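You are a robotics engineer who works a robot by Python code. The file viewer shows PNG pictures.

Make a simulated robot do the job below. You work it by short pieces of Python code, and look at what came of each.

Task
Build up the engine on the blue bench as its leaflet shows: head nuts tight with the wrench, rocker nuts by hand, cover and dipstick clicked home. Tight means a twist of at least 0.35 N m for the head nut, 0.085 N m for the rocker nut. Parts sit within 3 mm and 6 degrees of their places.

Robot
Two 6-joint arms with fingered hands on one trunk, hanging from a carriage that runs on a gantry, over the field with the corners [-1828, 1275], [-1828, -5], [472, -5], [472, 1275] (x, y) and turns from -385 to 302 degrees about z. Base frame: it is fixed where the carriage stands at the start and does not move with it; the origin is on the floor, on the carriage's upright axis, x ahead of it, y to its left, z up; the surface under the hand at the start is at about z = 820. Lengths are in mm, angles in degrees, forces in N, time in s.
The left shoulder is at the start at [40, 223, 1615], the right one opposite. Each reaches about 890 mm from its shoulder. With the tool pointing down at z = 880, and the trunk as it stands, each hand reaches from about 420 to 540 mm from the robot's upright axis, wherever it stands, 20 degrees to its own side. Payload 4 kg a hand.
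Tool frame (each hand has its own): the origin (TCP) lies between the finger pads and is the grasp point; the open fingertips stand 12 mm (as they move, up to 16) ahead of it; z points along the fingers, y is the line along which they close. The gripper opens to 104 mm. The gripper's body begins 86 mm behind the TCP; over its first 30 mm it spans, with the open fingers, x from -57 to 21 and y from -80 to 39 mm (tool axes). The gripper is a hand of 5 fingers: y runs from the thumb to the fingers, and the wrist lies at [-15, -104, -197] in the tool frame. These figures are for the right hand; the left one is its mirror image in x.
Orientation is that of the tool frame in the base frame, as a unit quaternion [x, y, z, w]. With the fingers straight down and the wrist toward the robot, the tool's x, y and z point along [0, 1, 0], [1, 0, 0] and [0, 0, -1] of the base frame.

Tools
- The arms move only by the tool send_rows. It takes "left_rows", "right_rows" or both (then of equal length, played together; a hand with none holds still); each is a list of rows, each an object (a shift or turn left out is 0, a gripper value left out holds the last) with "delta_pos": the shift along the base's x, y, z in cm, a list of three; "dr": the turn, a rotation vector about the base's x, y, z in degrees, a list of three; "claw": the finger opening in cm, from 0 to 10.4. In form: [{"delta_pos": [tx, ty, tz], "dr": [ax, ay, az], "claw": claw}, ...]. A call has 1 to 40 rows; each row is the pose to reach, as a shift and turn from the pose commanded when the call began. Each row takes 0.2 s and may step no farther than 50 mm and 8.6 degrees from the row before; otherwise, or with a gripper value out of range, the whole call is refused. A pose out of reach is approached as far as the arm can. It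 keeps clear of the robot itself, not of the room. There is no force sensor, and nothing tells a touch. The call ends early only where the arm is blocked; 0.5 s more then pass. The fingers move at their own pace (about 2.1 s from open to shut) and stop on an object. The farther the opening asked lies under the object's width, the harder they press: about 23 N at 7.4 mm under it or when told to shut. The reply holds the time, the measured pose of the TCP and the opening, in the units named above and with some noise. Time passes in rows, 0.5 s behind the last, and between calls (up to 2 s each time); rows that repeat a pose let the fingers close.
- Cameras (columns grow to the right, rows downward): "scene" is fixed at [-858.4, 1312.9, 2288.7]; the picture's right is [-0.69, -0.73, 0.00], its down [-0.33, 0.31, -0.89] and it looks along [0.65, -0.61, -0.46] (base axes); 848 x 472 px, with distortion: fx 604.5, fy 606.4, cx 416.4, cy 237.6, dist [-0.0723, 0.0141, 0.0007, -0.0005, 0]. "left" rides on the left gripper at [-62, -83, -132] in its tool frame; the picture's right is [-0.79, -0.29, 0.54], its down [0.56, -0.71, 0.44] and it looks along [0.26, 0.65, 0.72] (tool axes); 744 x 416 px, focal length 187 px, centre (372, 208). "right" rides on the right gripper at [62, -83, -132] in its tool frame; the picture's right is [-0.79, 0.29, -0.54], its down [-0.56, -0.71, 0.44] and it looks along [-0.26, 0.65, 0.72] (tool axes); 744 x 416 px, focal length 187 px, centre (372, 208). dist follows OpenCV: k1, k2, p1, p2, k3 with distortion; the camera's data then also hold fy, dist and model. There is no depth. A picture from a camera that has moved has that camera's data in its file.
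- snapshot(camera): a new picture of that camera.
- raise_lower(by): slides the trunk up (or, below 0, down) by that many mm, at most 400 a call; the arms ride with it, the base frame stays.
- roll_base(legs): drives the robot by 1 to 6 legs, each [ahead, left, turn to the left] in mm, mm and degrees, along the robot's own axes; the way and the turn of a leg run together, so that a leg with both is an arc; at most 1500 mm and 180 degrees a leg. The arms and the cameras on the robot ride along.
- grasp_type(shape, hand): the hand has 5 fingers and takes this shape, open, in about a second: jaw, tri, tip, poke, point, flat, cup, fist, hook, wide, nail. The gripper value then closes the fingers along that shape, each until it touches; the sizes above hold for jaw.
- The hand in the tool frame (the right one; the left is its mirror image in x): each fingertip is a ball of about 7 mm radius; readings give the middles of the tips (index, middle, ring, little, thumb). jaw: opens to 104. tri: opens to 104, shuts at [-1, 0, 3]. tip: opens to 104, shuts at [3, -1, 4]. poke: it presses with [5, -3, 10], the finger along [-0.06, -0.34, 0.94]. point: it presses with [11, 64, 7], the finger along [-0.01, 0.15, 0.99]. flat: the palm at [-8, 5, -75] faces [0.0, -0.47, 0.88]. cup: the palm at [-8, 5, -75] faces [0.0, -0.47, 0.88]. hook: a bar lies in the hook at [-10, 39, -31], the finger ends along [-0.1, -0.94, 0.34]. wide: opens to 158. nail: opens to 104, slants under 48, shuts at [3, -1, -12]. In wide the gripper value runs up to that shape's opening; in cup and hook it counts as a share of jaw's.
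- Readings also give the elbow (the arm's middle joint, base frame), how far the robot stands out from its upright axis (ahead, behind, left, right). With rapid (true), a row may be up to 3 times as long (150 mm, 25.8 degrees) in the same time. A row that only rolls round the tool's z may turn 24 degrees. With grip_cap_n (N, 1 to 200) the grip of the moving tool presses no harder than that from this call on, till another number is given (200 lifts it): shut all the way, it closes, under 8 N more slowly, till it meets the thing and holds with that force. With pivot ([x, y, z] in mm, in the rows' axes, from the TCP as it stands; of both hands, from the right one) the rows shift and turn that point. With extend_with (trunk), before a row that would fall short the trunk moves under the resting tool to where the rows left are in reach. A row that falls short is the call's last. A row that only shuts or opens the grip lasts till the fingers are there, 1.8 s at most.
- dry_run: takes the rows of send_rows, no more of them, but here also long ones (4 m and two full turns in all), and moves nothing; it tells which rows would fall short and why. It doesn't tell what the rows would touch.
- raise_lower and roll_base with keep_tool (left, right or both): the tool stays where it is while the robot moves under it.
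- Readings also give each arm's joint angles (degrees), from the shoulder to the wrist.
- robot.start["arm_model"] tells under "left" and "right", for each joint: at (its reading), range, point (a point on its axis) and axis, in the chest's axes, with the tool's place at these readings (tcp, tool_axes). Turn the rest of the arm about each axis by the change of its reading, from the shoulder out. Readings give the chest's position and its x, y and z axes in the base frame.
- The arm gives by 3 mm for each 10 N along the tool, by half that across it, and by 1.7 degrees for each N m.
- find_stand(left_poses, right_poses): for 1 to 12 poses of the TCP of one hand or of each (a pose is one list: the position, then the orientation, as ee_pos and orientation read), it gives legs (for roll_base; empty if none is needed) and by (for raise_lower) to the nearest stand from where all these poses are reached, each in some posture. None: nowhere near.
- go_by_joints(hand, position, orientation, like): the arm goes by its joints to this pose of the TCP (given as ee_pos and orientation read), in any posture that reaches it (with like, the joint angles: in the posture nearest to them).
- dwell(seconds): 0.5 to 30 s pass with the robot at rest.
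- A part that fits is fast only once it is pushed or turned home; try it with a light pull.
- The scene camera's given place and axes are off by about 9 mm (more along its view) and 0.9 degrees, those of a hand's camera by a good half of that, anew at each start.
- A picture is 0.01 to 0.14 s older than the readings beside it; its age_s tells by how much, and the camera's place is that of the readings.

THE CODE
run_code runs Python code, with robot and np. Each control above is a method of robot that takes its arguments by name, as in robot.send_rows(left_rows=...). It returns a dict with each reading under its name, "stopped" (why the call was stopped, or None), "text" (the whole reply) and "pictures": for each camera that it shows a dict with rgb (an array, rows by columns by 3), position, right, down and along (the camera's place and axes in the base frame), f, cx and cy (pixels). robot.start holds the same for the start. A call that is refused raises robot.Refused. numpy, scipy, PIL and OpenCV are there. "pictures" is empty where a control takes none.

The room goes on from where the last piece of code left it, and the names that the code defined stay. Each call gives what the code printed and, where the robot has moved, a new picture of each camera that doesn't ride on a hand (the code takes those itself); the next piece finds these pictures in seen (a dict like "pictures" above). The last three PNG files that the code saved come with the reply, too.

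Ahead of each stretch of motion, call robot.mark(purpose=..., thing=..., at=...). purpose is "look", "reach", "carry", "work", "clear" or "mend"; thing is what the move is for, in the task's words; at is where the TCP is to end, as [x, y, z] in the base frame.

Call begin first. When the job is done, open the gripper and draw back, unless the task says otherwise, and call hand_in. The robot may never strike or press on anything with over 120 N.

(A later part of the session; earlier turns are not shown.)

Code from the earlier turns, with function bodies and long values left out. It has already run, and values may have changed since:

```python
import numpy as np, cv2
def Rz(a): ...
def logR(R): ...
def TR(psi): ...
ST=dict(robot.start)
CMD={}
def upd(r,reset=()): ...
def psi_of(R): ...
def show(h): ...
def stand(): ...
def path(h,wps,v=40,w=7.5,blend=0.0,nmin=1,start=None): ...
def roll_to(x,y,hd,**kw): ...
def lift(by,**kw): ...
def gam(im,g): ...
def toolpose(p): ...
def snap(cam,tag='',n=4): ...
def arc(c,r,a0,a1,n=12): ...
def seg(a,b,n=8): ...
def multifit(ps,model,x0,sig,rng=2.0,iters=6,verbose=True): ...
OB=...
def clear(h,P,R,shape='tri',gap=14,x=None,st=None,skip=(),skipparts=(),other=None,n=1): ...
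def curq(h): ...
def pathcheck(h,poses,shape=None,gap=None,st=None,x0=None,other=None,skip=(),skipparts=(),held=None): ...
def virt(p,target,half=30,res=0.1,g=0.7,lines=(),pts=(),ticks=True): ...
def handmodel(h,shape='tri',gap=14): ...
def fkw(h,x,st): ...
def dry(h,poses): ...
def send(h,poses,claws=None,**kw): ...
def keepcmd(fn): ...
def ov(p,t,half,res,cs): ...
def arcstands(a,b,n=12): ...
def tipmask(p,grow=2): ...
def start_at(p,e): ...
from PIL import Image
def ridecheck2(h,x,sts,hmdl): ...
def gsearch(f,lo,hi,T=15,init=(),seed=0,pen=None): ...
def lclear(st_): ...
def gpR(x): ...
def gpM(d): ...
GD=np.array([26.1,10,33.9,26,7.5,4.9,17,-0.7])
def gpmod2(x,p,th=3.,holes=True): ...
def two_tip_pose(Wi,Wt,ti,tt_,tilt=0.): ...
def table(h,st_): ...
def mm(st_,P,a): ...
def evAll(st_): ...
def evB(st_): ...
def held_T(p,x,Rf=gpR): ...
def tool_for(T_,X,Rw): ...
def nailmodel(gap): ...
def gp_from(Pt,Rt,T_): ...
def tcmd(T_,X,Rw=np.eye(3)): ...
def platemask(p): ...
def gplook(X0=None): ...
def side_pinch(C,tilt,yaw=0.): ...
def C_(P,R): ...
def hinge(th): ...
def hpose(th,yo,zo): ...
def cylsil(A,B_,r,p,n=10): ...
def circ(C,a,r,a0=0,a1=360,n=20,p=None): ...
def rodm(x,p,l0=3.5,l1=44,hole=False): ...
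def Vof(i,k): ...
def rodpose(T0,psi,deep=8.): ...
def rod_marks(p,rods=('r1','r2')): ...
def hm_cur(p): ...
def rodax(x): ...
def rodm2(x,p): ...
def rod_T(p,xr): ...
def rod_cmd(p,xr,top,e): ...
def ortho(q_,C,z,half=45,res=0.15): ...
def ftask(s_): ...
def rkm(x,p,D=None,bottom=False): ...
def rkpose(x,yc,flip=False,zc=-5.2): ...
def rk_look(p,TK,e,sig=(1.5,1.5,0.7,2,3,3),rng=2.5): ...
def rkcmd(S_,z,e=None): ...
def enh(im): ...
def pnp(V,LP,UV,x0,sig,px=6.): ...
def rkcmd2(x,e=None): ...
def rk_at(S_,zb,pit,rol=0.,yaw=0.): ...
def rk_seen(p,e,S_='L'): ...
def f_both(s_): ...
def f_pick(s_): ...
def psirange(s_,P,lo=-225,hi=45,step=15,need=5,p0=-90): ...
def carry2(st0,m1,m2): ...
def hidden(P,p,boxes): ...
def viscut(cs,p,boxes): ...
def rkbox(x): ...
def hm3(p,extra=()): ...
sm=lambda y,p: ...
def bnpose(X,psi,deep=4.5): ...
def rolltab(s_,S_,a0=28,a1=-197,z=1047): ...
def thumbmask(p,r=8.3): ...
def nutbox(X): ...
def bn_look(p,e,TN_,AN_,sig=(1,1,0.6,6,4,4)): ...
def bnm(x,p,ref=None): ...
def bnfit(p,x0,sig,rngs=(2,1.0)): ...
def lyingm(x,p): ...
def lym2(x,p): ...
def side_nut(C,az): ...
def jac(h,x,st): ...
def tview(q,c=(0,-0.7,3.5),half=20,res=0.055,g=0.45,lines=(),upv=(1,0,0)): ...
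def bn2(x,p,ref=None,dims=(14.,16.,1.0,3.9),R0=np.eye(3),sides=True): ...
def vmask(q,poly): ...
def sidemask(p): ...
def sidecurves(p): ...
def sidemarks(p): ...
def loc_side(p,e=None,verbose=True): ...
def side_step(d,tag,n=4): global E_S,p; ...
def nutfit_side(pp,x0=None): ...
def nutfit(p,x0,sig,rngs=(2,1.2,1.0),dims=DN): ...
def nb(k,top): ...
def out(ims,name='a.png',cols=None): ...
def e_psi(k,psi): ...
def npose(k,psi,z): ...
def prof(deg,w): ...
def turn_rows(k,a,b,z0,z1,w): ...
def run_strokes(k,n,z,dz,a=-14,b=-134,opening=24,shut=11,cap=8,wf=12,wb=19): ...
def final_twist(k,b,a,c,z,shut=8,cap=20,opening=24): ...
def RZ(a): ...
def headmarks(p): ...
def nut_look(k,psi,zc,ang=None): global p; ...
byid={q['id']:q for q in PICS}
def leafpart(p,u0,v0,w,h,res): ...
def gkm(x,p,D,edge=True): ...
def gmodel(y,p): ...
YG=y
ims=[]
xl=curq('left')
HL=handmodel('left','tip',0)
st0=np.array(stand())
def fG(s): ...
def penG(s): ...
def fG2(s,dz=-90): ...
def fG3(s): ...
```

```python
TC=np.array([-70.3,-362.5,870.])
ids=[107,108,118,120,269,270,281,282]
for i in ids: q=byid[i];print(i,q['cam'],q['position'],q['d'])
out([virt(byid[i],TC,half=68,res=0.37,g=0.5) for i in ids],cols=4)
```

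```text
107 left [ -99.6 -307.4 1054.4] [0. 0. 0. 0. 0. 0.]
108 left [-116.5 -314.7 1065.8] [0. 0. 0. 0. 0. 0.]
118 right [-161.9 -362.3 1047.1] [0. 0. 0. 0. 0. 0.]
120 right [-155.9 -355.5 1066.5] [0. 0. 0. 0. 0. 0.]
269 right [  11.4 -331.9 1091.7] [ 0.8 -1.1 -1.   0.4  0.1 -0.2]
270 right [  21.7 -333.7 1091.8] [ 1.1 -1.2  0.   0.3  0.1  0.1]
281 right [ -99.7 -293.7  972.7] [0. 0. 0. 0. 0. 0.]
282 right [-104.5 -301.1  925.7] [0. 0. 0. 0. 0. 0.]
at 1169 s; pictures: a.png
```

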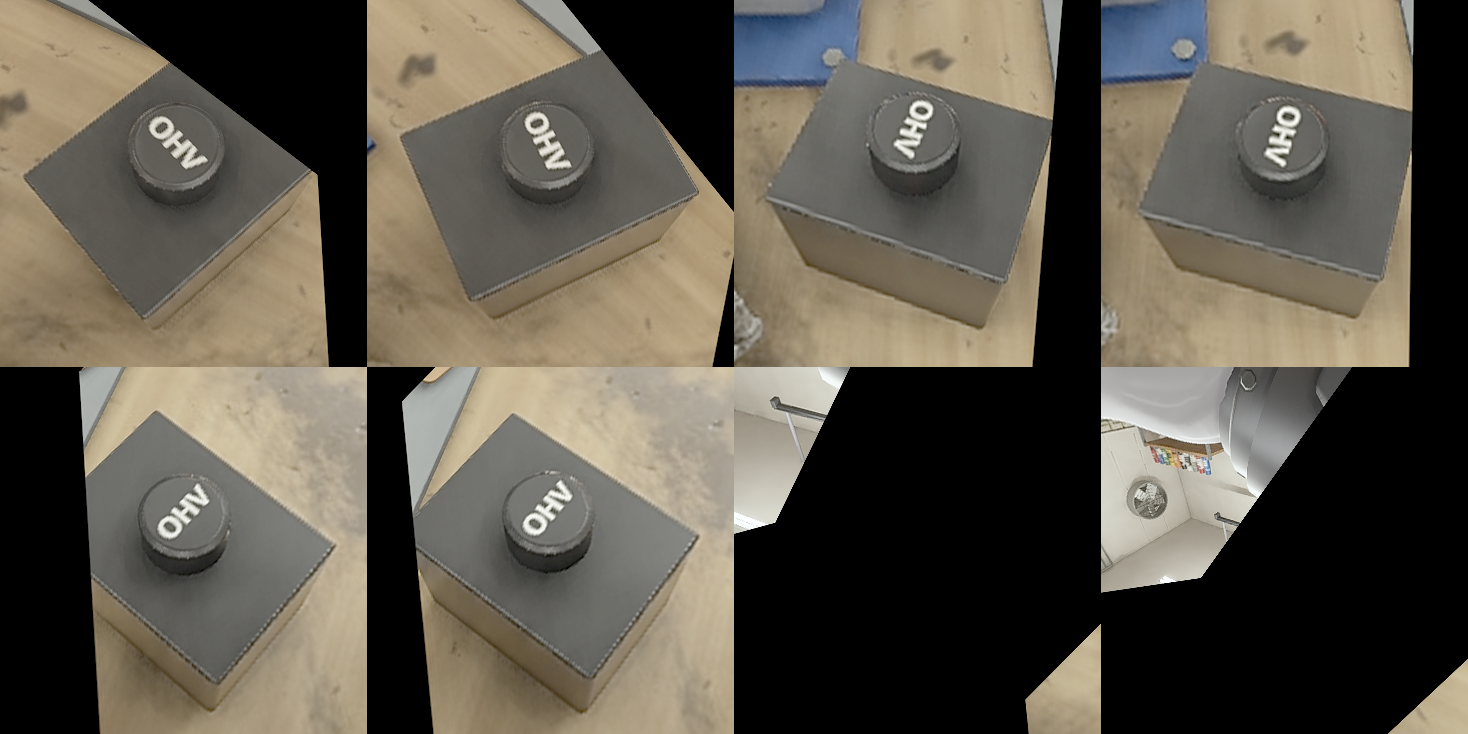

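```python
resG=gsearch(fG2,[-260,100,-60,1420],[100,450,10,1600],T=25,init=[(-100,307,-25,1494),(-160,300,-15,1494)],pen=lambda s:max(0,60-lclear(tuple(s))[0])*0.5+np.linalg.norm(s[:2]-st0[:2])*0.01+abs(s[2]-st0[2])*0.03)
for dz in (-60,-90,-120,-150):
    s=(-100,307,-25,1494+dz);print(dz,mm(s,(-247,-448,815),-40),mm(s,(-247,-448,860),-40)[0],mm(s,(-70,-362,868),-20)[0],mm(s,(116,-224,1075),-106)[0])
```

```text
759 7.0 [-221.  357.  -22. 1467.] [16. 15. 16. 24. 18. 20. 33. 37.] [[-12, 58, 51, 98, -28, -39], [26, 5, 82, -33, -100, 74], [23, 4, 71, -33, -88, 82], [17, 13, 78, -17, -72, 53], [31, 7, 56, -31, -90, 94], [3, 42, 59, 68, -38, -38], [17, 33, 86, 48, -69, -26], [19, 39, 96, 52, -78, -17]]
759 6.8 [-218.  366.  -24. 1454.] [15. 15. 15. 24. 18. 20. 32. 34.] [[-9, 59, 51, 95, -31, -39], [28, 4, 81, -33, -100, 72], [24, 4, 71, -33, -88, 80], [20, 12, 78, -17, -73, 51], [33, 7, 55, -31, -91, 92], [5, 42, 59, 67, -41, -38], [20, 32, 84, 48, -72, -28], [23, 37, 94, 51, -81, -19]]
-60 (np.float64(4.043161878489524), array([ -8.8,  54.5,  28.1, 127.1, -37. , -80.5])) 13.195297444883316 9.301419454930326 4.1959162660947555
-90 (np.float64(13.391895069686967), array([-25.1,  60.6,  46.8, 133.7, -27.9, -70.9])) -40.421536443161905 3.4858919871537317 -0.1662216408020953
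-120 (np.float64(11.162172145428311), array([-35.9,  67.4,  55. , 145.6, -23.2, -71.6])) -32.99716037441298 -7.883185402967962 -4.613380548394777
-150 (np.float64(-37.069281536803025), array([-45.1,  61.7,  53.1,  -8.1,  25.1,  80. ])) -20.59735496884175 -5.663279512385866 -8.93584775234993
at 1169 s; pictures: none, as the robot has not moved
```

```python
def fB(s):
    ms=[];xs=[]
    for P,a in (((116,-224,1075),-106),((116,-224,990),-106),((116,-266,990),-70),((116,-266,990),-130),((-70,-362,868),-20),((-70,-362,930),-20),((116,-266,1030),0),((116,-266,1120),0)):
        m,x=mm(s,P,a);ms.append(m);xs.append(x if x is not None else np.zeros(6))
    return ms,xs
resB=gsearch(fB,[-100,50,-100,1420],[400,450,-20,1560],T=25,init=[(150,250,-55,1480),(37,268,-37,1493)],pen=lambda s:max(0,60-lclear(tuple(s))[0])*0.5+np.linalg.norm(s[:2]-st0[:2])*0.005)
SB=resB[0][1]
def fA(s):
    ms=[];xs=[]
    for P,a in (((-247,-448,815),-40),((-247,-448,860),-40),((-247,-400,1080),-60)):
        m,x=mm(s,P,a);ms.append(min(m,26));xs.append(x if x is not None else np.zeros(6))
    return ms,xs
resA=gsearch(fA,[-400,0,-100,SB[3]-1],[100,400,-20,SB[3]+1],T=15,init=[(-200,120,-55,SB[3])],pen=lambda s:max(0,60-lclear(tuple(s))[0])*0.5+np.linalg.norm(s[:2]-SB[:2])*0.02+abs(s[2]-SB[2])*0.05)
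```

```text
657 14.4 [ 135.  313.  -47. 1461.] [16. 16. 30. 17. 18. 26. 33. 23.] [[-4, 6, 124, -26, -99, 51], [-10, 5, 112, -27, -83, 59], [-13, 24, 114, 3, -67, 35], [2, 6, 99, -31, -95, 78], [0, 49, 55, 93, -52, -75], [-12, 59, 72, 99, -46, -63], [-11, 55, 111, 74, -60, -36], [-23, 89, 120, 93, -35, -25]]
657 14.1 [ 133.  317.  -47. 1467.] [17. 16. 32. 17. 16. 25. 35. 25.] [[-4, 6, 123, -26, -98, 52], [-9, 5, 111, -27, -82, 59], [-13, 23, 112, 3, -67, 34], [2, 6, 98, -31, -94, 79], [3, 48, 51, 92, -53, -77], [-10, 57, 70, 97, -48, -64], [-9, 53, 109, 73, -62, -37], [-16, 78, 119, 87, -47, -26]]
604 15.4 [ -84.  182.  -58. 1460.] [21. 26. 21.] [[6, 28, 62, 57, -43, -48], [1, 31, 75, 54, -46, -37], [-35, 76, 123, 27, -41, 56]]
604 15.3 [-109.  193.  -55. 1460.] [21. 26. 22.] [[6, 28, 62, 56, -41, -44], [1, 32, 75, 52, -45, -33], [-36, 78, 122, 25, -42, 61]]
at 1169 s; pictures: none, as the robot has not moved
```

```python
SA=(-100,170,-56,1462);SB=(135,313,-47,1462)
P0,R0=CMD['right'];Pl,Rl_=npose('L',-148,1039.6)
head=[(P0,R0),(Pl+[0,0,8],Rl_),(Pl+[0,0,22],Rl_)]
wps=[(Pl+[4,4,45],Rz(6)@Rl_),(np.array([215,-200,1135.]),TR(-85))]
ps=head+path('right',wps,v=30,w=7.8,blend=10,start=head[-1])
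c=pathcheck('right',ps[2:],'tip',24,skip=('rstudL',));print(c,dry('right',ps))
xr=c['x'];sts=arcstands(stand(),SA)
print(ridecheck2('right',xr,sts,handmodel('right','tip',30)),ridecheck2('left',xl,sts,HL),fkw('right',xr,sts[-1])[0])
s2=(*SA[:3],1462);print(clear('right',*fkw('right',xr,s2),handmodel('right','tip',30),x=xr,st=s2))
```

```text
{'margin': 14.5, 'clear': (7.1, 'bnL', 'thumbtip', 0), 'jump': 7, 'n': 13, 'x': array([-29.8,  69.1, 128. ,  21.2, -60. ,  67.6])} (True, 'every row is in reach')
(80.0, 'bnR', 'indextip') (288.7, 'holder', 'indextip') [-245.4 -412.6 1135. ]
(110.5, 'leaf2', 'indextip')
at 1169 s; pictures: scene
```

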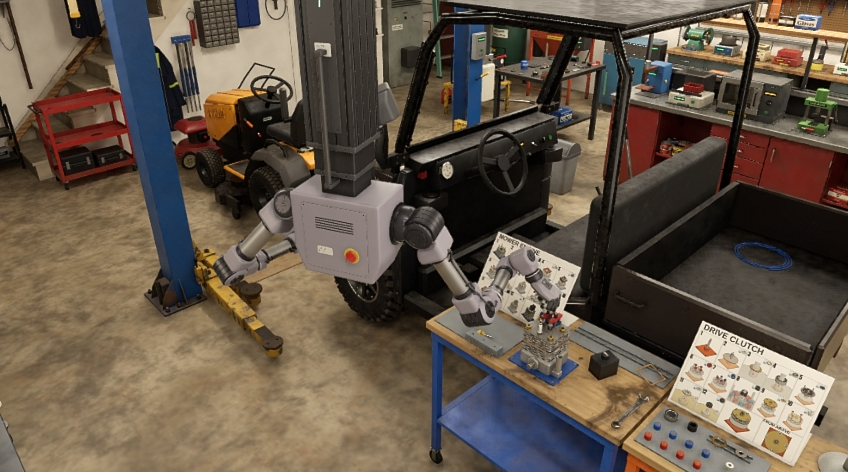

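```python
Rg_=gpR(YG);Cg=YG[:3]
for nm,loc,psi in (('right bar',(-41.7,0),-40),('left bar',(41.7,0),-40),('left bar front',(41.7,12),-40),('front bar',(0,31.7),-130),('back bar',(0,-31.7),-130)):
    X=Cg+Rg_@np.r_[loc,0];P=X+[0,0,-7];m,x=mm(SA,P,psi)
    print(nm,X,round(m),clear('right',P,TR(psi),nailmodel(16),x=x,st=SA,skip=('table','backtray','rails'),n=3))
print(OB['leaf2'])
q=byid[283];out([virt(q,[-300,-440,860],half=130,res=0.3,lines=[seg((-305,-398,830),(-305,-546,1085),10),seg((-305,-398,830),(-500,-398,830),10)])])
```

```text
right bar [-247.  -448.6  827.7] 24 [(-18.3, 'leaf2', 'palm'), (61.4, 'wrench', 'thumb'), (111.1, 'cover', 'index')]
left bar [-170.5 -481.6  832. ] 20 [(26.4, 'leaf2', 'wrist'), (87.6, 'cover', 'thumb'), (95.5, 'wrench', 'thumb')]
left bar front [-165.7 -470.7  830.6] 22 [(35.8, 'leaf2', 'wrist'), (76.3, 'cover', 'palm'), (86.9, 'wrench', 'thumb')]
front bar [-196.1 -436.3  826. ] 17 [(38.9, 'cover', 'thumb'), (39.6, 'knob', 'arm'), (46.4, 'leaf2', 'palm')]
back bar [-221.3 -493.9  833.7] 14 [(27.0, 'leaf2', 'palm'), (40.1, 'knob', 'arm'), (49.0, 'cover', 'arm')]
('b', array([-520., -472.,  955.]), array([215.,  12., 156.]), array([[ 1. ,  0. ,  0. ],
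       [ 0. ,  0.9, -0.5],
       [ 0. ,  0.5,  0.9]]))
at 1169 s; pictures: a.png
```

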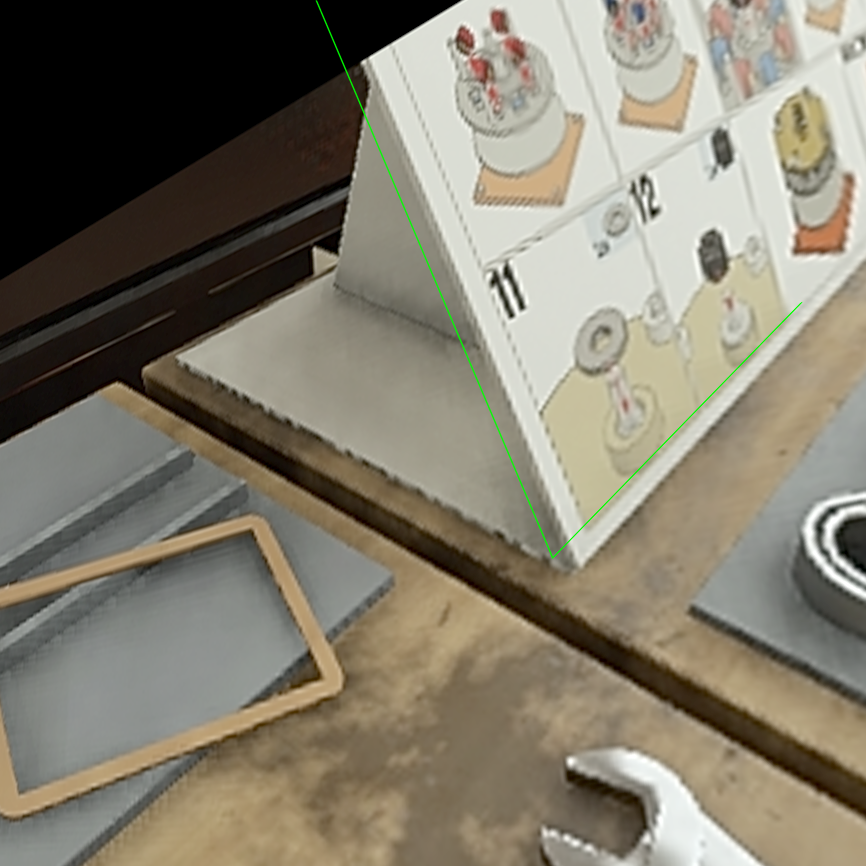

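```python
print(GD)
q=byid[296];Pt_,Rt_=toolpose(q);print(Pt_,psi_of(Rt_),q['d'])
q['mask']=tipmask(q)
x=np.r_[116.3,-268.6,Pt_[2]+6.5,0,0,0]
for r_ in (3,2,1.2): x=multifit([q],lambda y,p:gpmod2(y,p),x,[2,2,2,4,4,4],rng=r_,verbose=r_==1.2)
print(held_T(q,x));Rl=Rt_.T@gpR(x);Cl=(x[:3]-Pt_)@Rt_
for t_ in q['tips'][[0,4]]: print('tip in plate frame',(t_-Cl)@Rl)
out([ov(q,x[:3]+[0,-12,0],48,0.12,gpmod2(x,q)+[(Pt_+Rt_@t_+arc((0,0,0),7,0,360,20)@np.array([q['right'],q['down'],q['along']]),0) for t_ in q['tips'][[0,4]]])])
```

```text
[26.1 10.  33.9 26.   7.5  4.9 17.  -0.7]
[ 113.1 -279.6 1018. ] -99.0870643684195 [-0.2 -0.9  1.   0.  -0.1 -0.2]
fit [ 116.56 -267.95 1024.1    -0.25    1.19   -2.27] sd [0.52 0.9  1.45 0.55 0.94 1.64] med [0.15]
(array([  1.8, -11.3,  -7.4]), array([[ 1. , -0.2, -0. ],
       [-0.1, -1. ,  0.1],
       [-0. , -0.1, -1. ]]))
tip in plate frame [  1.1 -37.5   9.3]
tip in plate frame [ 0.7 15.7  4. ]
at 1169 s; pictures: a.png
```

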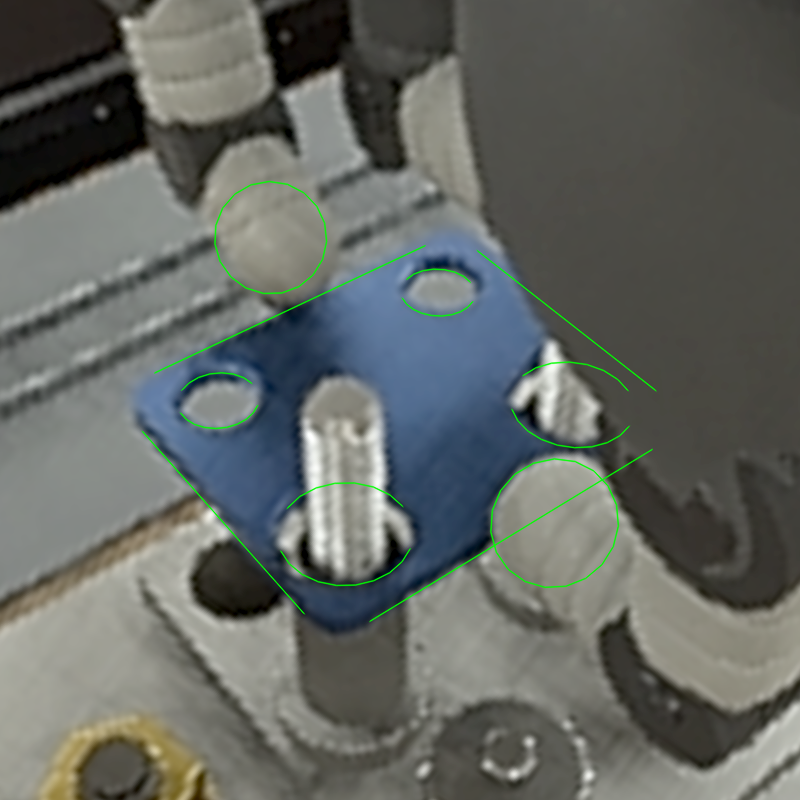

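```python
def fA(s):
    ms=[];xs=[]
    for P,a in (((-170,-482,825),-34),((-170,-482,870),-34),((-170,-420,1090),-70)):
        m,x=mm(s,P,a);ms.append(min(m,24));xs.append(x if x is not None else np.zeros(6))
    return ms,xs
resA=gsearch(fA,[-400,0,-100,1461],[200,400,-20,1463],T=12,init=[(-20,140,-56,1462)],pen=lambda s:max(0,60-lclear(tuple(s))[0])*0.5+np.linalg.norm(s[:2]-np.array(SB[:2]))*0.02+abs(s[2]-SB[2])*0.05+np.linalg.norm(s[:2]-st0[:2])*0.005)
SA=tuple(np.round(resA[0][1]));sts=arcstands(stand(),SA)
print(SA,ridecheck2('right',xr,sts,handmodel('right','tip',30)),ridecheck2('left',xl,sts,HL),fkw('right',xr,sts[-1])[0])
```

```text
578 11.0 [-105.  149.  -59. 1463.] [20. 24. 20.] [[14, 18, 61, 45, -47, -48], [10, 20, 73, 42, -54, -39], [0, 17, 124, 8, -87, 19]]
578 11.0 [-102.  140.  -61. 1463.] [21. 24. 21.] [[14, 16, 61, 43, -48, -48], [11, 18, 74, 40, -55, -40], [2, 12, 123, 5, -89, 14]]
(np.float64(-105.0), np.float64(149.0), np.float64(-59.0), np.float64(1463.0)) (80.0, 'bnL', 'indextip') (267.6, 'holder', 'indextip') [-280.7 -425.2 1135. ]
at 1169 s; pictures: none, as the robot has not moved
```

```python
wps=[(Pl+[4,4,45],Rz(6)@Rl_),(np.array([270,-215,1125.]),TR(-85))]
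ps=head+path('right',wps,v=30,w=7.8,blend=10,start=head[-1])
c=pathcheck('right',ps[2:],'tip',24,skip=('rstudL',));xr=c['x'];print(c)
rc=ridecheck2('right',xr,sts,handmodel('right','tip',30));print(rc,fkw('right',xr,sts[-1])[0]);assert rc[0]>50 and c['margin']>5
robot.mark(purpose='clear',thing='second rocker nut',at=[270.,-215.,1130.])
send('right',ps,[22.5]*len(ps),grip_cap_n=5);show('right')
pR=snap('right','after nuts')
robot.mark(purpose='reach',thing='cover gasket',at=[-170.,-482.,826.])
keepcmd(lambda:roll_to(*SA[:3]));keepcmd(lambda:lift(SA[3]-stand()[3]))
upd(robot.grasp_type(shape='nail',hand='right'));show('right');print(ST['right_fingertips'])
p=snap('right','gasket far')
out([virt(pR,[116,-262,1020],half=65,res=0.2),virt(p,Cg,half=130,res=0.4,lines=[c for c,_ in gkm(YG[:6],p,YG[6:10])])])
```

```text
{'margin': 14.5, 'clear': (7.1, 'bnL', 'thumbtip', 0), 'jump': 6, 'n': 13, 'x': array([ -5.8,  31.3, 124.2,  12.6, -82.9,  34.2])}
(70.3, 'bnR', 'thumbtip') [-224.2 -433.3 1125. ]
right t 1173.0 P [ 270.4 -211.  1128.8] err [0.4 4.  3.8] rerr [-0.1  0.2  0.6] psi -84.4 tilt 0.3 gap 23.6 q [ -6.   31.6 125.2  12.8 -83.6  33.9]
stand [-106.9  148.1  -59.1 1496.9]
stand [-107.6  148.   -59.1 1466.3]
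right t 1178.5 P [-229.5 -429.8 1094.7] err [-1.1  3.9  1.3] rerr [-0.2  0.4  0.5] psi -77.5 tilt 0.5 gap 97.5 q [ -6.2  31.4 125.   12.6 -83.3  33.9]
[[10.7, 55.9, 2.8], [-10.3, -3.6, -47.2], [-26.1, -6.9, -54.7], [-41.8, -8.6, -61.8], [0.1, -57.3, 1.3]]
at 1179 s; pictures: scene, a.png
```

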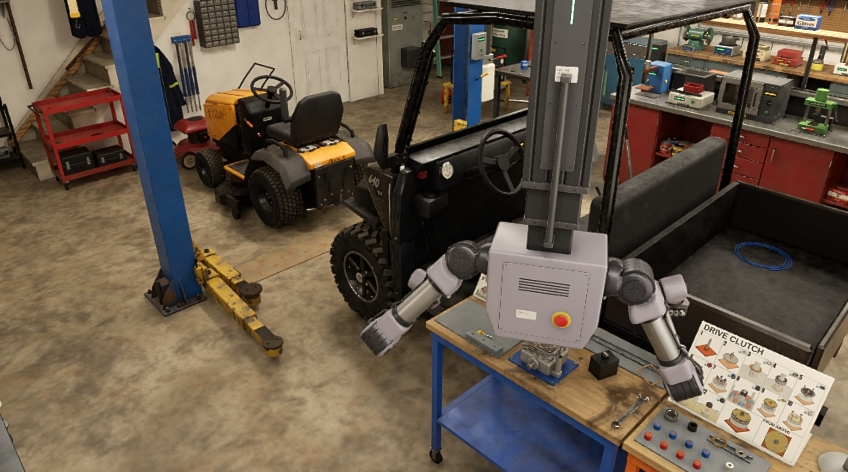

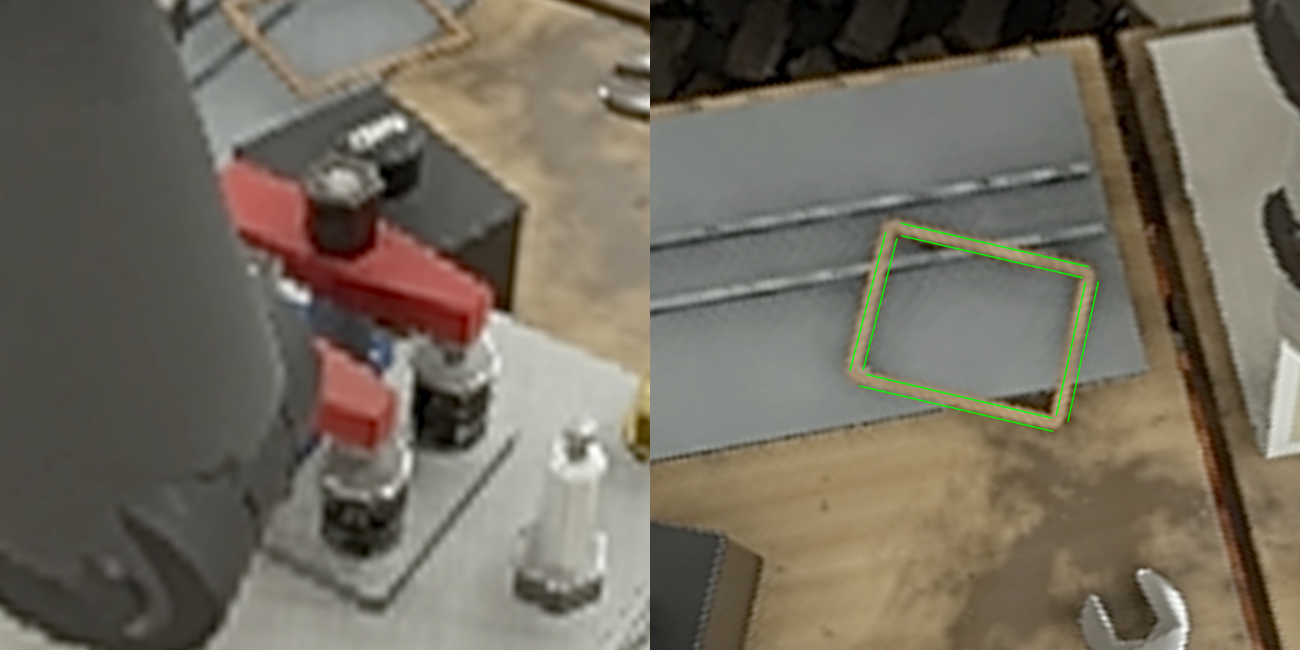

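```python
st=stand();e_=np.array([0.0,3.0,2.5])
GNL=np.array([3.2,-2.6,-6.3])
def gk_pick(xg,h=0.,dpsi=-10):
    Rw=gpR(xg);R=Rw@TR(dpsi);X=xg[:3]+Rw@[41.7,0,-0.8+h];return X-R@GNL,R
Ph,Rh=C_(*gk_pick(YG[:6],18))
P0,R0=CMD['right']
wps=[(Ph+[-8,14,90],Rz(-8)@Rh),(Ph,Rh)]
ps=path('right',wps,v=32,w=7.5,blend=15)
c=pathcheck('right',ps,nailmodel(40),skip=('rails',));print(c,len(ps));assert c['clear'][0]>12 and c['margin']>5
cl=list(np.maximum(np.linspace(80,-20,len(ps)),16))
send('right',ps,cl);upd(robot.dwell(seconds=0.8));show('right');print(ST['right_fingertips'])
p=snap('right','gasket hover');PGH=p
Image.fromarray(gam(cv2.resize(p['rgb'],None,fx=2,fy=2,interpolation=cv2.INTER_CUBIC),0.75)).save('a.png')
out([ov(p,Cg,75,0.17,gkm(YG[:6],p,YG[6:10]))],'b.png');print(toolpose(p)[0]-CMD['right'][0])
```

```text
{'margin': 22.0, 'clear': (19.0, 'backtray', 'thumbtip', 9), 'jump': 11, 'n': 10, 'x': array([  9.1,  17.3,  68.2,  41.2, -42.1, -46.1])} 10
right t 1184.7 P [-168.7 -483.5  843.5] err [1.3 3.7 2.6] rerr [-0.1  0.4  0.4] psi -33.7 tilt 7.4 gap 16.8 q [  8.4  17.1  69.5  40.1 -42.5 -45.5]
[[6.3, 14.7, -12.5], [-10.4, -4.0, -47.1], [-26.1, -6.6, -56.4], [-42.6, -9.6, -62.3], [-0.4, -15.5, -13.2]]
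[2.9 1.9 1.9]
at 1185 s; pictures: scene, a.png, b.png
```

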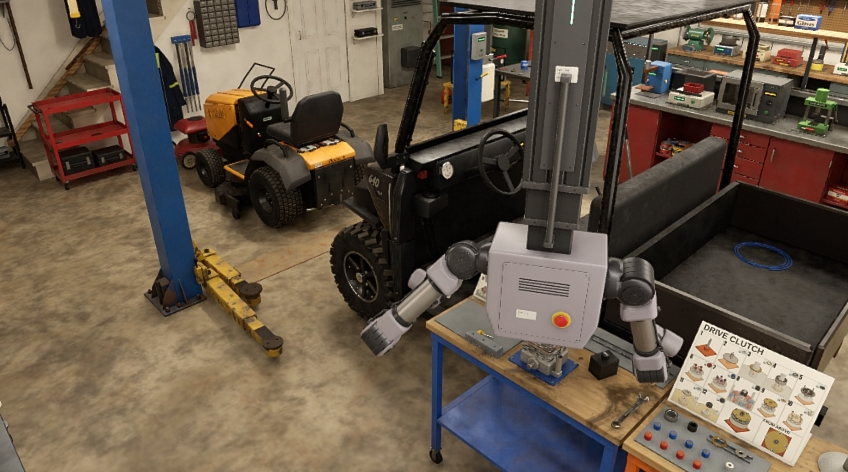

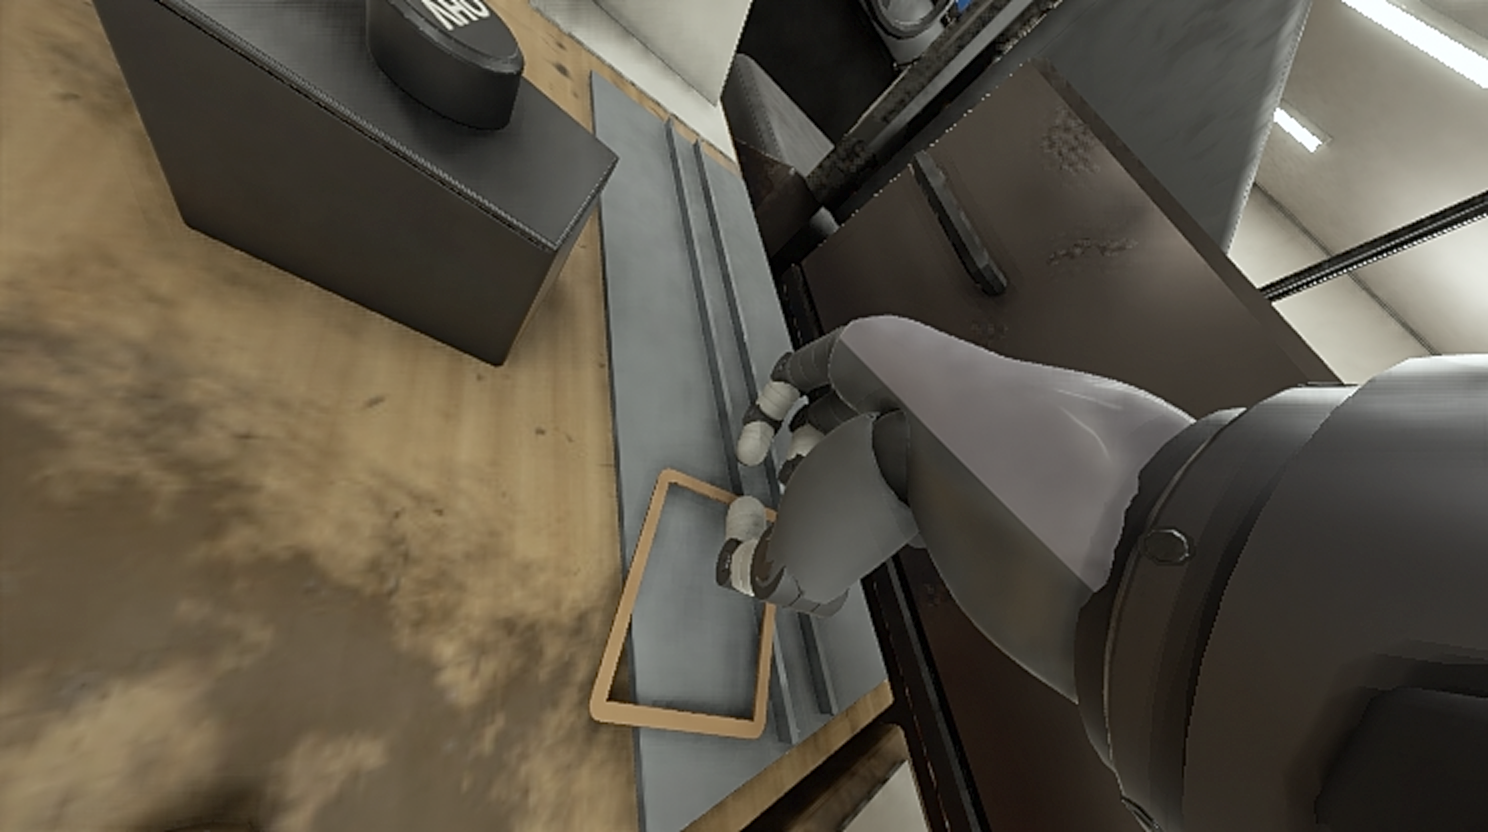

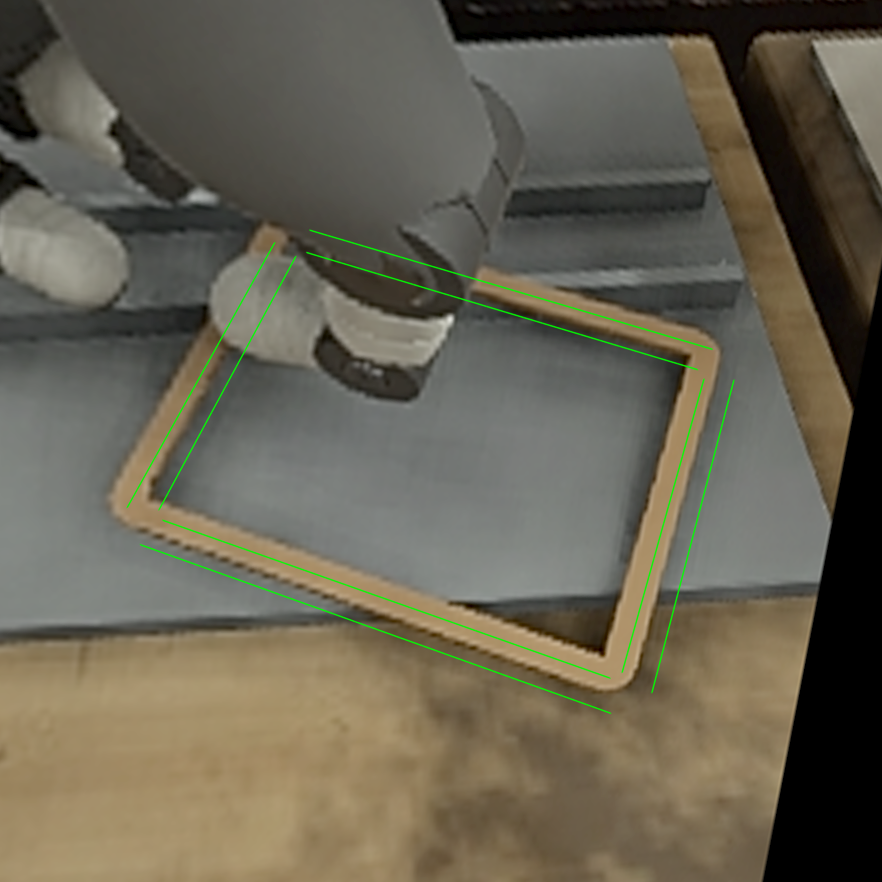

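```python
MN=np.ones((416,744),np.uint8)
cv2.fillPoly(MN,[np.array([(366,214),(366,236),(360,252),(356,290),(366,299),(384,304),(412,312),(428,304),(428,290),(460,275),(500,330),(545,358),(744,416),(744,150),(420,150),(385,170)],np.int32)],0)
def gkfit(p,x0,sig=(3,3,3,3,3,3),D=None,rngs=(3,2,1.2,1.0)):
    D=DGK if D is None else D;x=np.array(x0,float)
    for i,r_ in enumerate(rngs): x=multifit([p],lambda y,p:gkm(y,p,D,False),x,list(sig),rng=r_,verbose=i==len(rngs)-1)
    return x
DGK=[88.4,68.45,5.0,1.5]
p['mask']=MN
xg=gkfit(p,YG[:6]+[1.8,-4,0,0,0,0])
y=np.r_[xg,DGK];y=multifit([p],lambda y,p:gkm(y[:6],p,y[6:],False),y,[3,3,3,3,3,3,0.01,1,0.5,0.01],rng=1.0)
Rw=gpR(xg);n=Rw[:,2]
# tray front edge and rail, assuming they touch the gasket's underside
def line_y(p,x0,x1,y0,z):
    return multifit([p],lambda y,p:[(seg((x0,y[0],z),(x1,y[1],z),30),0)],[y0,y0],[3,3],rng=1.5,verbose=False)
for z in (822,824,826):
    yy=line_y(p,-260,-100,-431+(z-824)*0.6,z);print('tray edge if z',z,yy,'gasket top there',xg[2]-(n[0]*(-215-xg[0])+n[1]*(yy.mean()-xg[1]))/n[2])
out([ov(p,Cg,75,0.17,gkm(xg,p,DGK,False))],'b.png')
```

```text
fit [-206.57 -468.38  831.3   -23.55   -6.37   -2.8 ] sd [0.09 0.13 0.21 0.11 0.33 0.45] med [0.13]
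fit [-206.46 -468.12  831.52  -23.57   -7.27   -2.77   88.4    67.85    5.05    1.5 ] sd [0.13 0.23 0.26 0.11 0.86 0.48 0.01 0.53 0.05 0.01] med [0.11]
tray edge if z 822 [-433.3 -432.3] gasket top there 826.9478733054631
tray edge if z 824 [-432.8 -431.2] gasket top there 826.8533192576725
tray edge if z 826 [-430.3 -430.7] gasket top there 826.673263448857
at 1185 s; pictures: b.png
```

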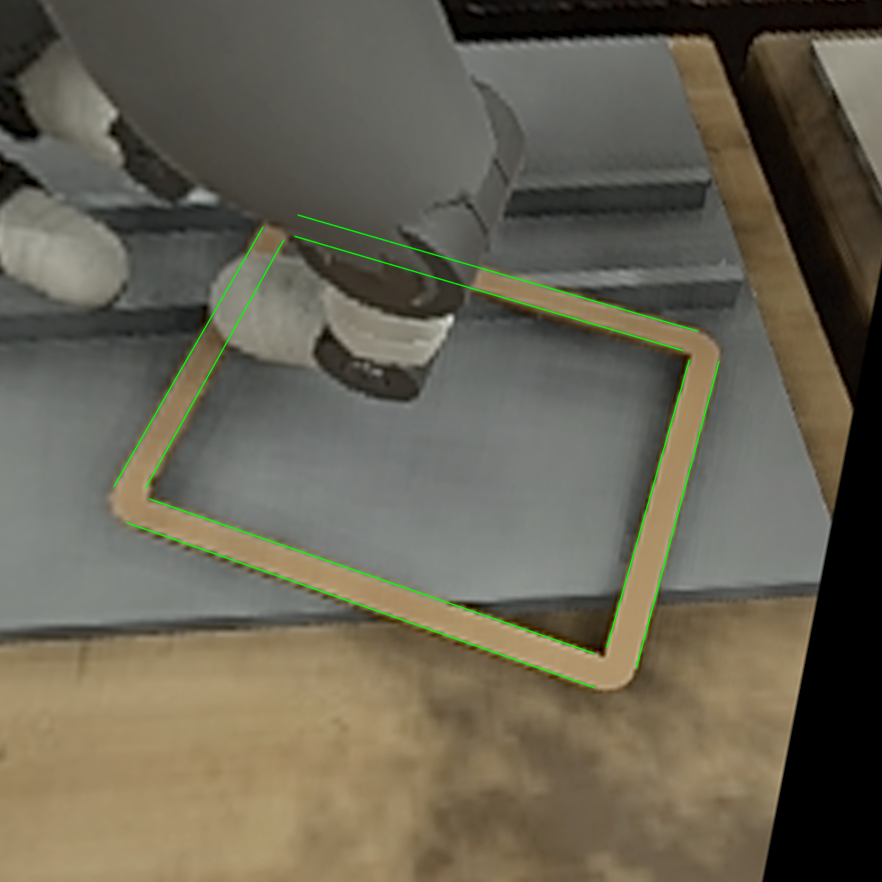

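```python
Pt,Rt=toolpose(p);P0,R0=CMD['right'];XG0=xg
GNL=np.array([3.1,-1.8,-7.0])
def gk_pick(xg,h=0.,dpsi=-10):
    Rw=gpR(xg);R=Rw@TR(dpsi);X=xg[:3]+Rw@[41.7,1.5,-1.2+h];return X-R@GNL,R
Pg,Rg=gk_pick(xg);d=Pg-Pt;print(d,np.degrees(logR(Rg@Rt.T)))
ps=path('right',[(P0+d+[0,1,9],R0),(P0+d,R0)],v=7,blend=2)
send('right',ps);upd(robot.dwell(seconds=0.5));show('right')
p=snap('right','gasket down');p['mask']=MN;start_at(p,Pt-P0)
x=gkfit(p,xg,sig=(2,2,2,0.3,0.3,0.3));Pt,Rt=toolpose(p);Rw=gpR(x);print('bar centre in tool',Rt.T@(x[:3]+Rw@[41.7,1.5,-0.8]-Pt))
out([ov(p,Cg,75,0.2,gkm(x,p,DGK,False)),virt(p,Pt+[0,0,8],half=25,res=0.067)],'b.png')
```

```text
[ -0.8  -2.7 -17.3] [ 0.5 -0.7  0.5]
right t 1187.2 P [-169.7 -484.7  825. ] err [1.1 5.2 1.4] rerr [-0.1  0.4  0.4] psi -33.7 tilt 7.4 gap 16.7 q [ 10.4  16.6  64.1  42.4 -40.  -49.4]
fit [-206.91 -469.37  831.37  -23.63   -6.75   -3.14] sd [0.06 0.09 0.14 0.09 0.18 0.22] med [0.12]
bar centre in tool [ 1.9 -1.6 -7.6]
at 1187 s; pictures: scene, b.png
```

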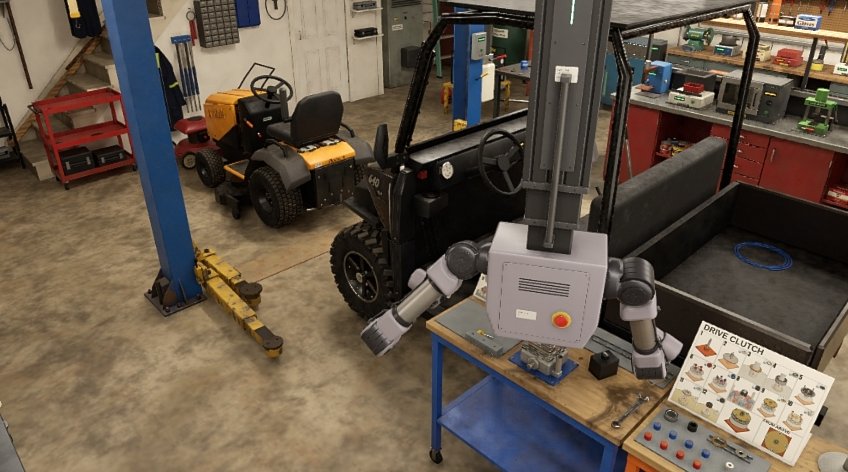

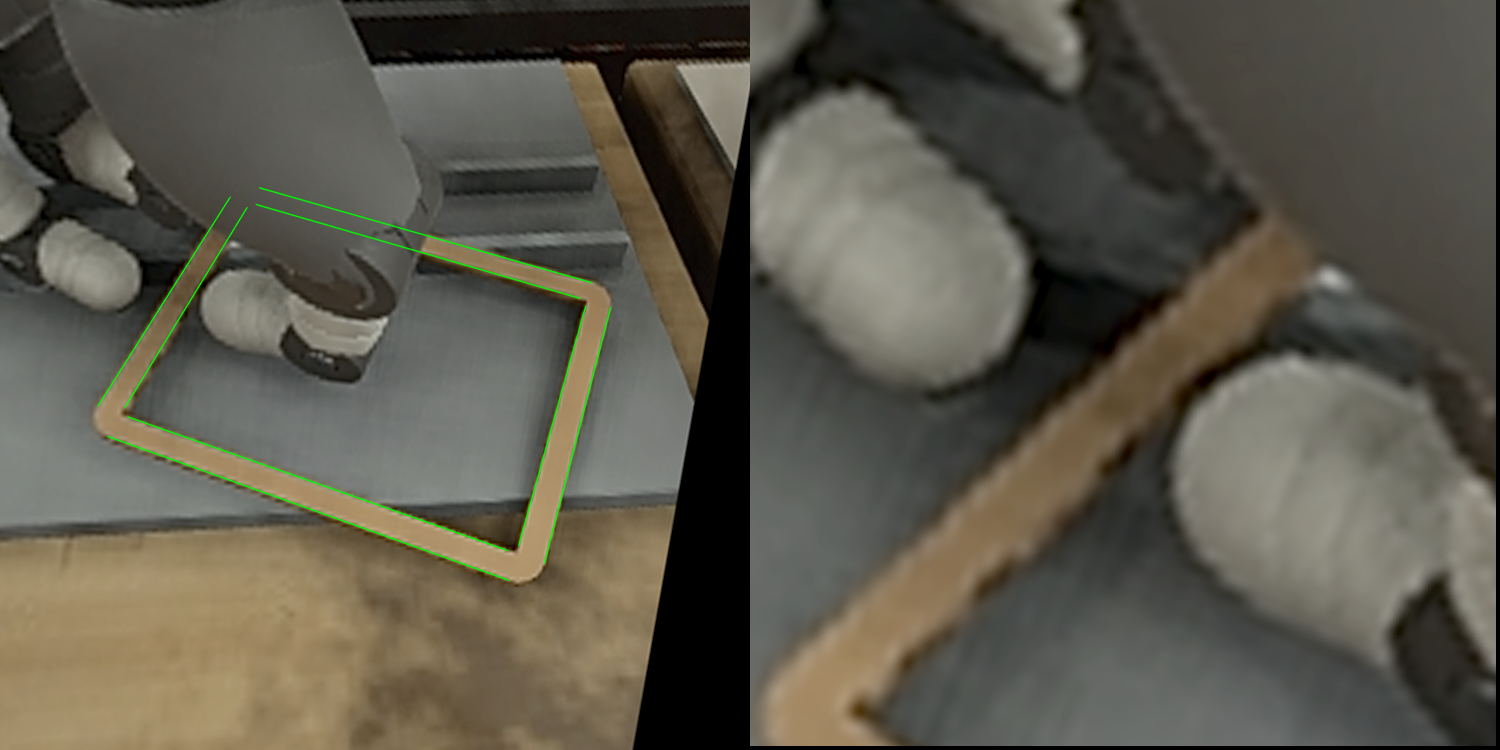

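```python
P0,R0=CMD['right'];EG=Pt-P0;P1=P0+[0,0.2,1.3]
send('right',[(P1,R0),(P1,R0),(P1,R0)],[16,16,0],grip_cap_n=5);upd(robot.dwell(seconds=0.5));show('right');print(ST['right_fingertips'])
p=snap('right','gasket pinch');p['mask']=MN;start_at(p,EG)
x=gkfit(p,x,sig=(3,3,2,6,3,3),rngs=(6,4,3,2,1.2,1));Pt,Rt=toolpose(p);Rw=gpR(x);print('bar centre in tool',Rt.T@(x[:3]+Rw@[41.7,1.5,-0.8]-Pt))
out([ov(p,Cg,75,0.2,gkm(x,p,DGK,False)),virt(p,Pt+[0,0,8],half=25,res=0.067)],'b.png')
```

```text
right t 1189.7 P [-170.7 -484.5  828. ] err [0.1 5.2 3.1] rerr [-0.1  0.4  0.4] psi -33.7 tilt 7.4 gap 0.9 q [ 10.1  16.7  64.7  42.2 -40.3 -49. ]
[[6.2, 6.4, -12.0], [-9.9, -4.3, -55.9], [-27.0, -5.4, -63.5], [-41.7, -9.2, -68.7], [1.0, -9.0, -13.4]]
fit [-207.37 -468.99  831.78  -22.6    -2.52    1.15] sd [0.09 0.17 0.24 0.11 0.27 0.33] med [0.11]
bar centre in tool [ 2.8 -2.4 -3.8]
at 1190 s; pictures: scene, b.png
```

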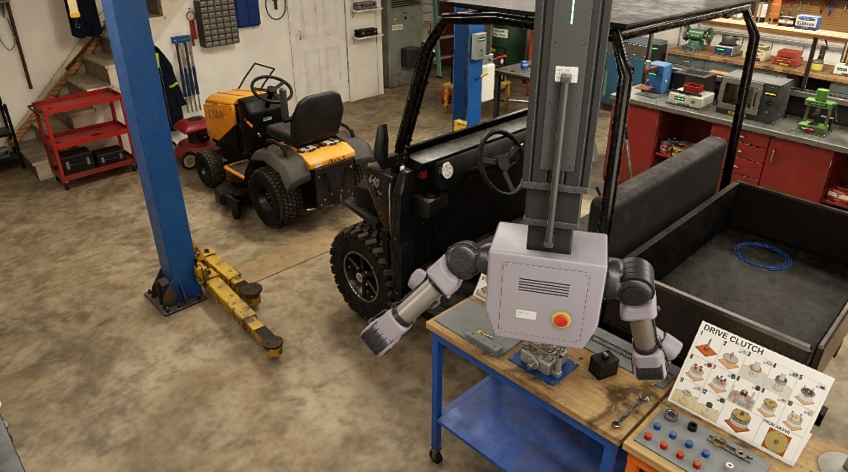

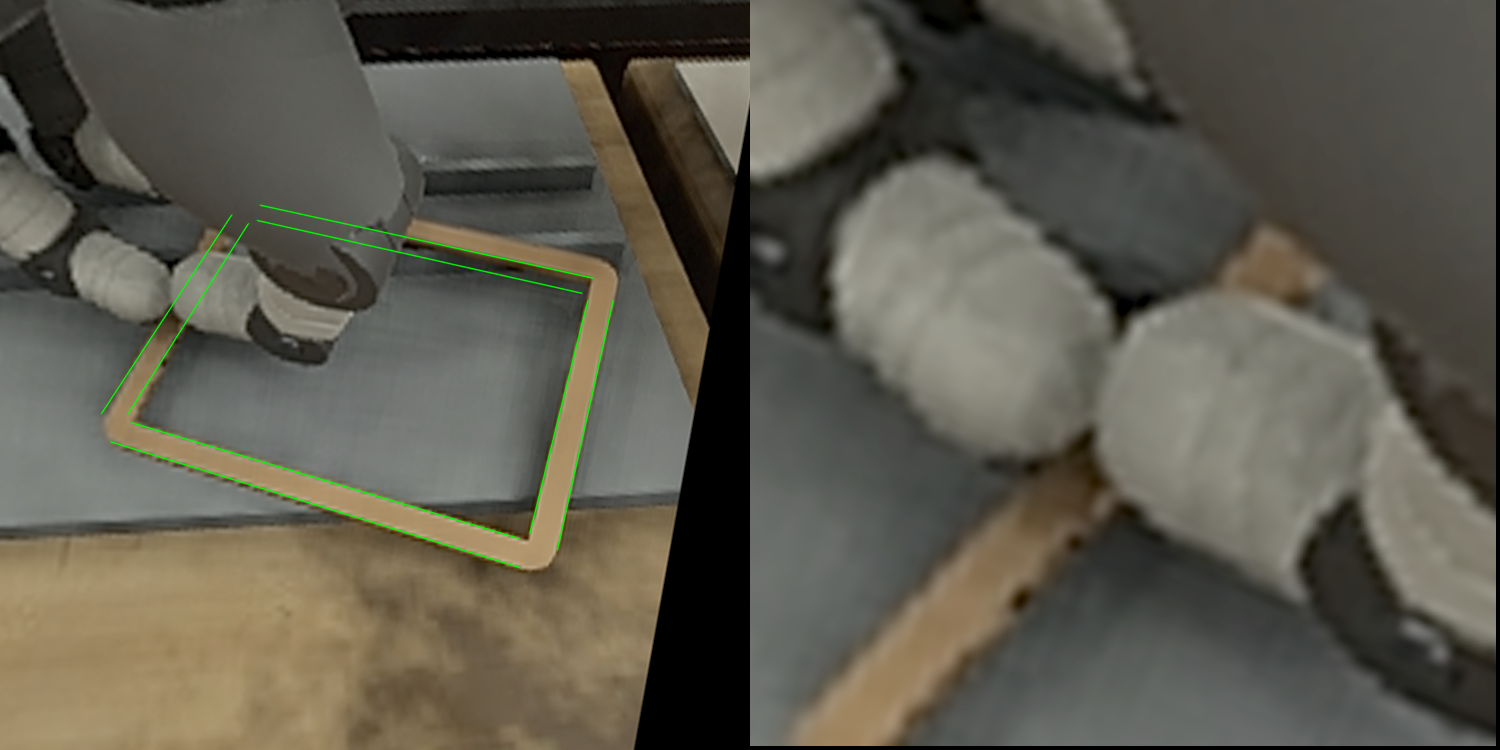

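```python
virt(p,Cg,75,0.2)
a,b=DGK[0]/2-5,DGK[1]/2-5
x=pnp(p['V'],[(a,b,0),(-a,b,0),(-a,-b,0)],[(134,421),(528,541),(588,281)],x,[5,5,5,10,10,10],px=1.5)
x=gkfit(p,x,sig=(3,3,2,6,3,3),rngs=(1.5,1));Rw=gpR(x);print('bar centre in tool',Rt.T@(x[:3]+Rw@[41.7,1.5,-0.8]-Pt))
print([(x[:3]+Rw@np.array([a_*44.2,b_*34.2,0])) for a_,b_ in ((1,-1),(-1,-1),(-1,1),(1,1))])
print(Rt.T@Rw)
out([ov(p,Cg,75,0.17,gkm(x,p,DGK,False))],'b.png')
```

```text
pnp [-208.2 -471.3  830.8  -21.3  -11.1   -3. ] sd [0.3 0.4 0.5 0.4 1.6 2. ] res 0.20365935934091794
fit [-207.71 -469.91  832.85  -22.16   -9.5     0.23] sd [0.08 0.14 0.18 0.11 0.33 0.4 ] med [0.15]
bar centre in tool [ 1.8 -2.1 -5.3]
[array([-179.5, -517.8,  838.3]), array([-261.4, -484.4,  838.7]), array([-235.9, -422. ,  827.4]), array([-154.1, -455.4,  827. ])]
[[ 0.2  1.   0. ]
 [ 1.  -0.2  0. ]
 [ 0.   0.  -1. ]]
at 1190 s; pictures: b.png
```

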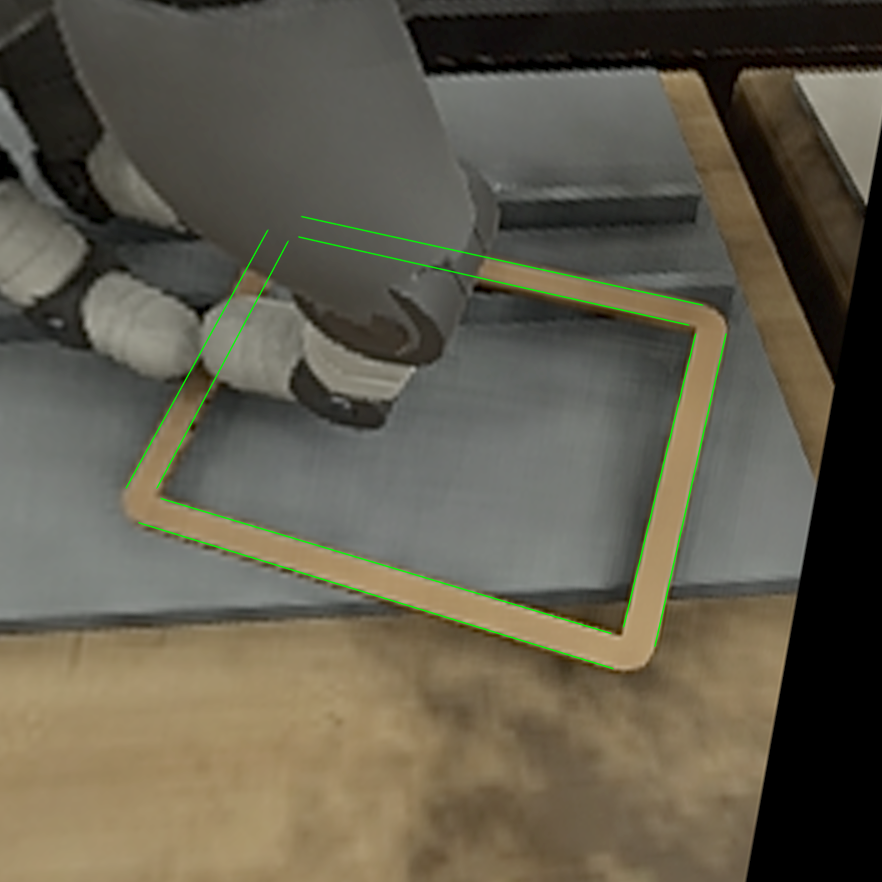

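```python
P0,R0=CMD['right'];TG1=held_T(p,x)
robot.mark(purpose='carry',thing='cover gasket to the cylinder head',at=[116.,-308.,1022.])
send('right',[(P0+[0,0.3,3],R0),(P0+[0,1,9],R0),(P0+[0,2,17],R0),(P0+[0,3,25],R0)]);upd(robot.dwell(seconds=0.6));show('right');print(ST['right_fingertips'])
p=snap('right','gasket lifted');p['mask']=MN;start_at(p,EG);Pt,Rt=toolpose(p)
xh=gp_from(Pt,Rt,TG1)
out([ov(p,xh[:3],75,0.17,gkm(xh,p,DGK,False))],'b.png')
```

```text
right t 1191.6 P [-170.1 -483.1  851.6] err [0.7 3.6 1.7] rerr [-0.1  0.4  0.4] psi -33.7 tilt 7.4 gap 0.8 q [  7.5  17.6  72.2  39.4 -43.8 -43.7]
[[6.2, 6.4, -12.0], [-10.2, -3.2, -56.7], [-26.6, -6.0, -64.0], [-42.2, -7.4, -68.6], [-0.7, -9.4, -13.4]]
at 1192 s; pictures: scene, b.png
```

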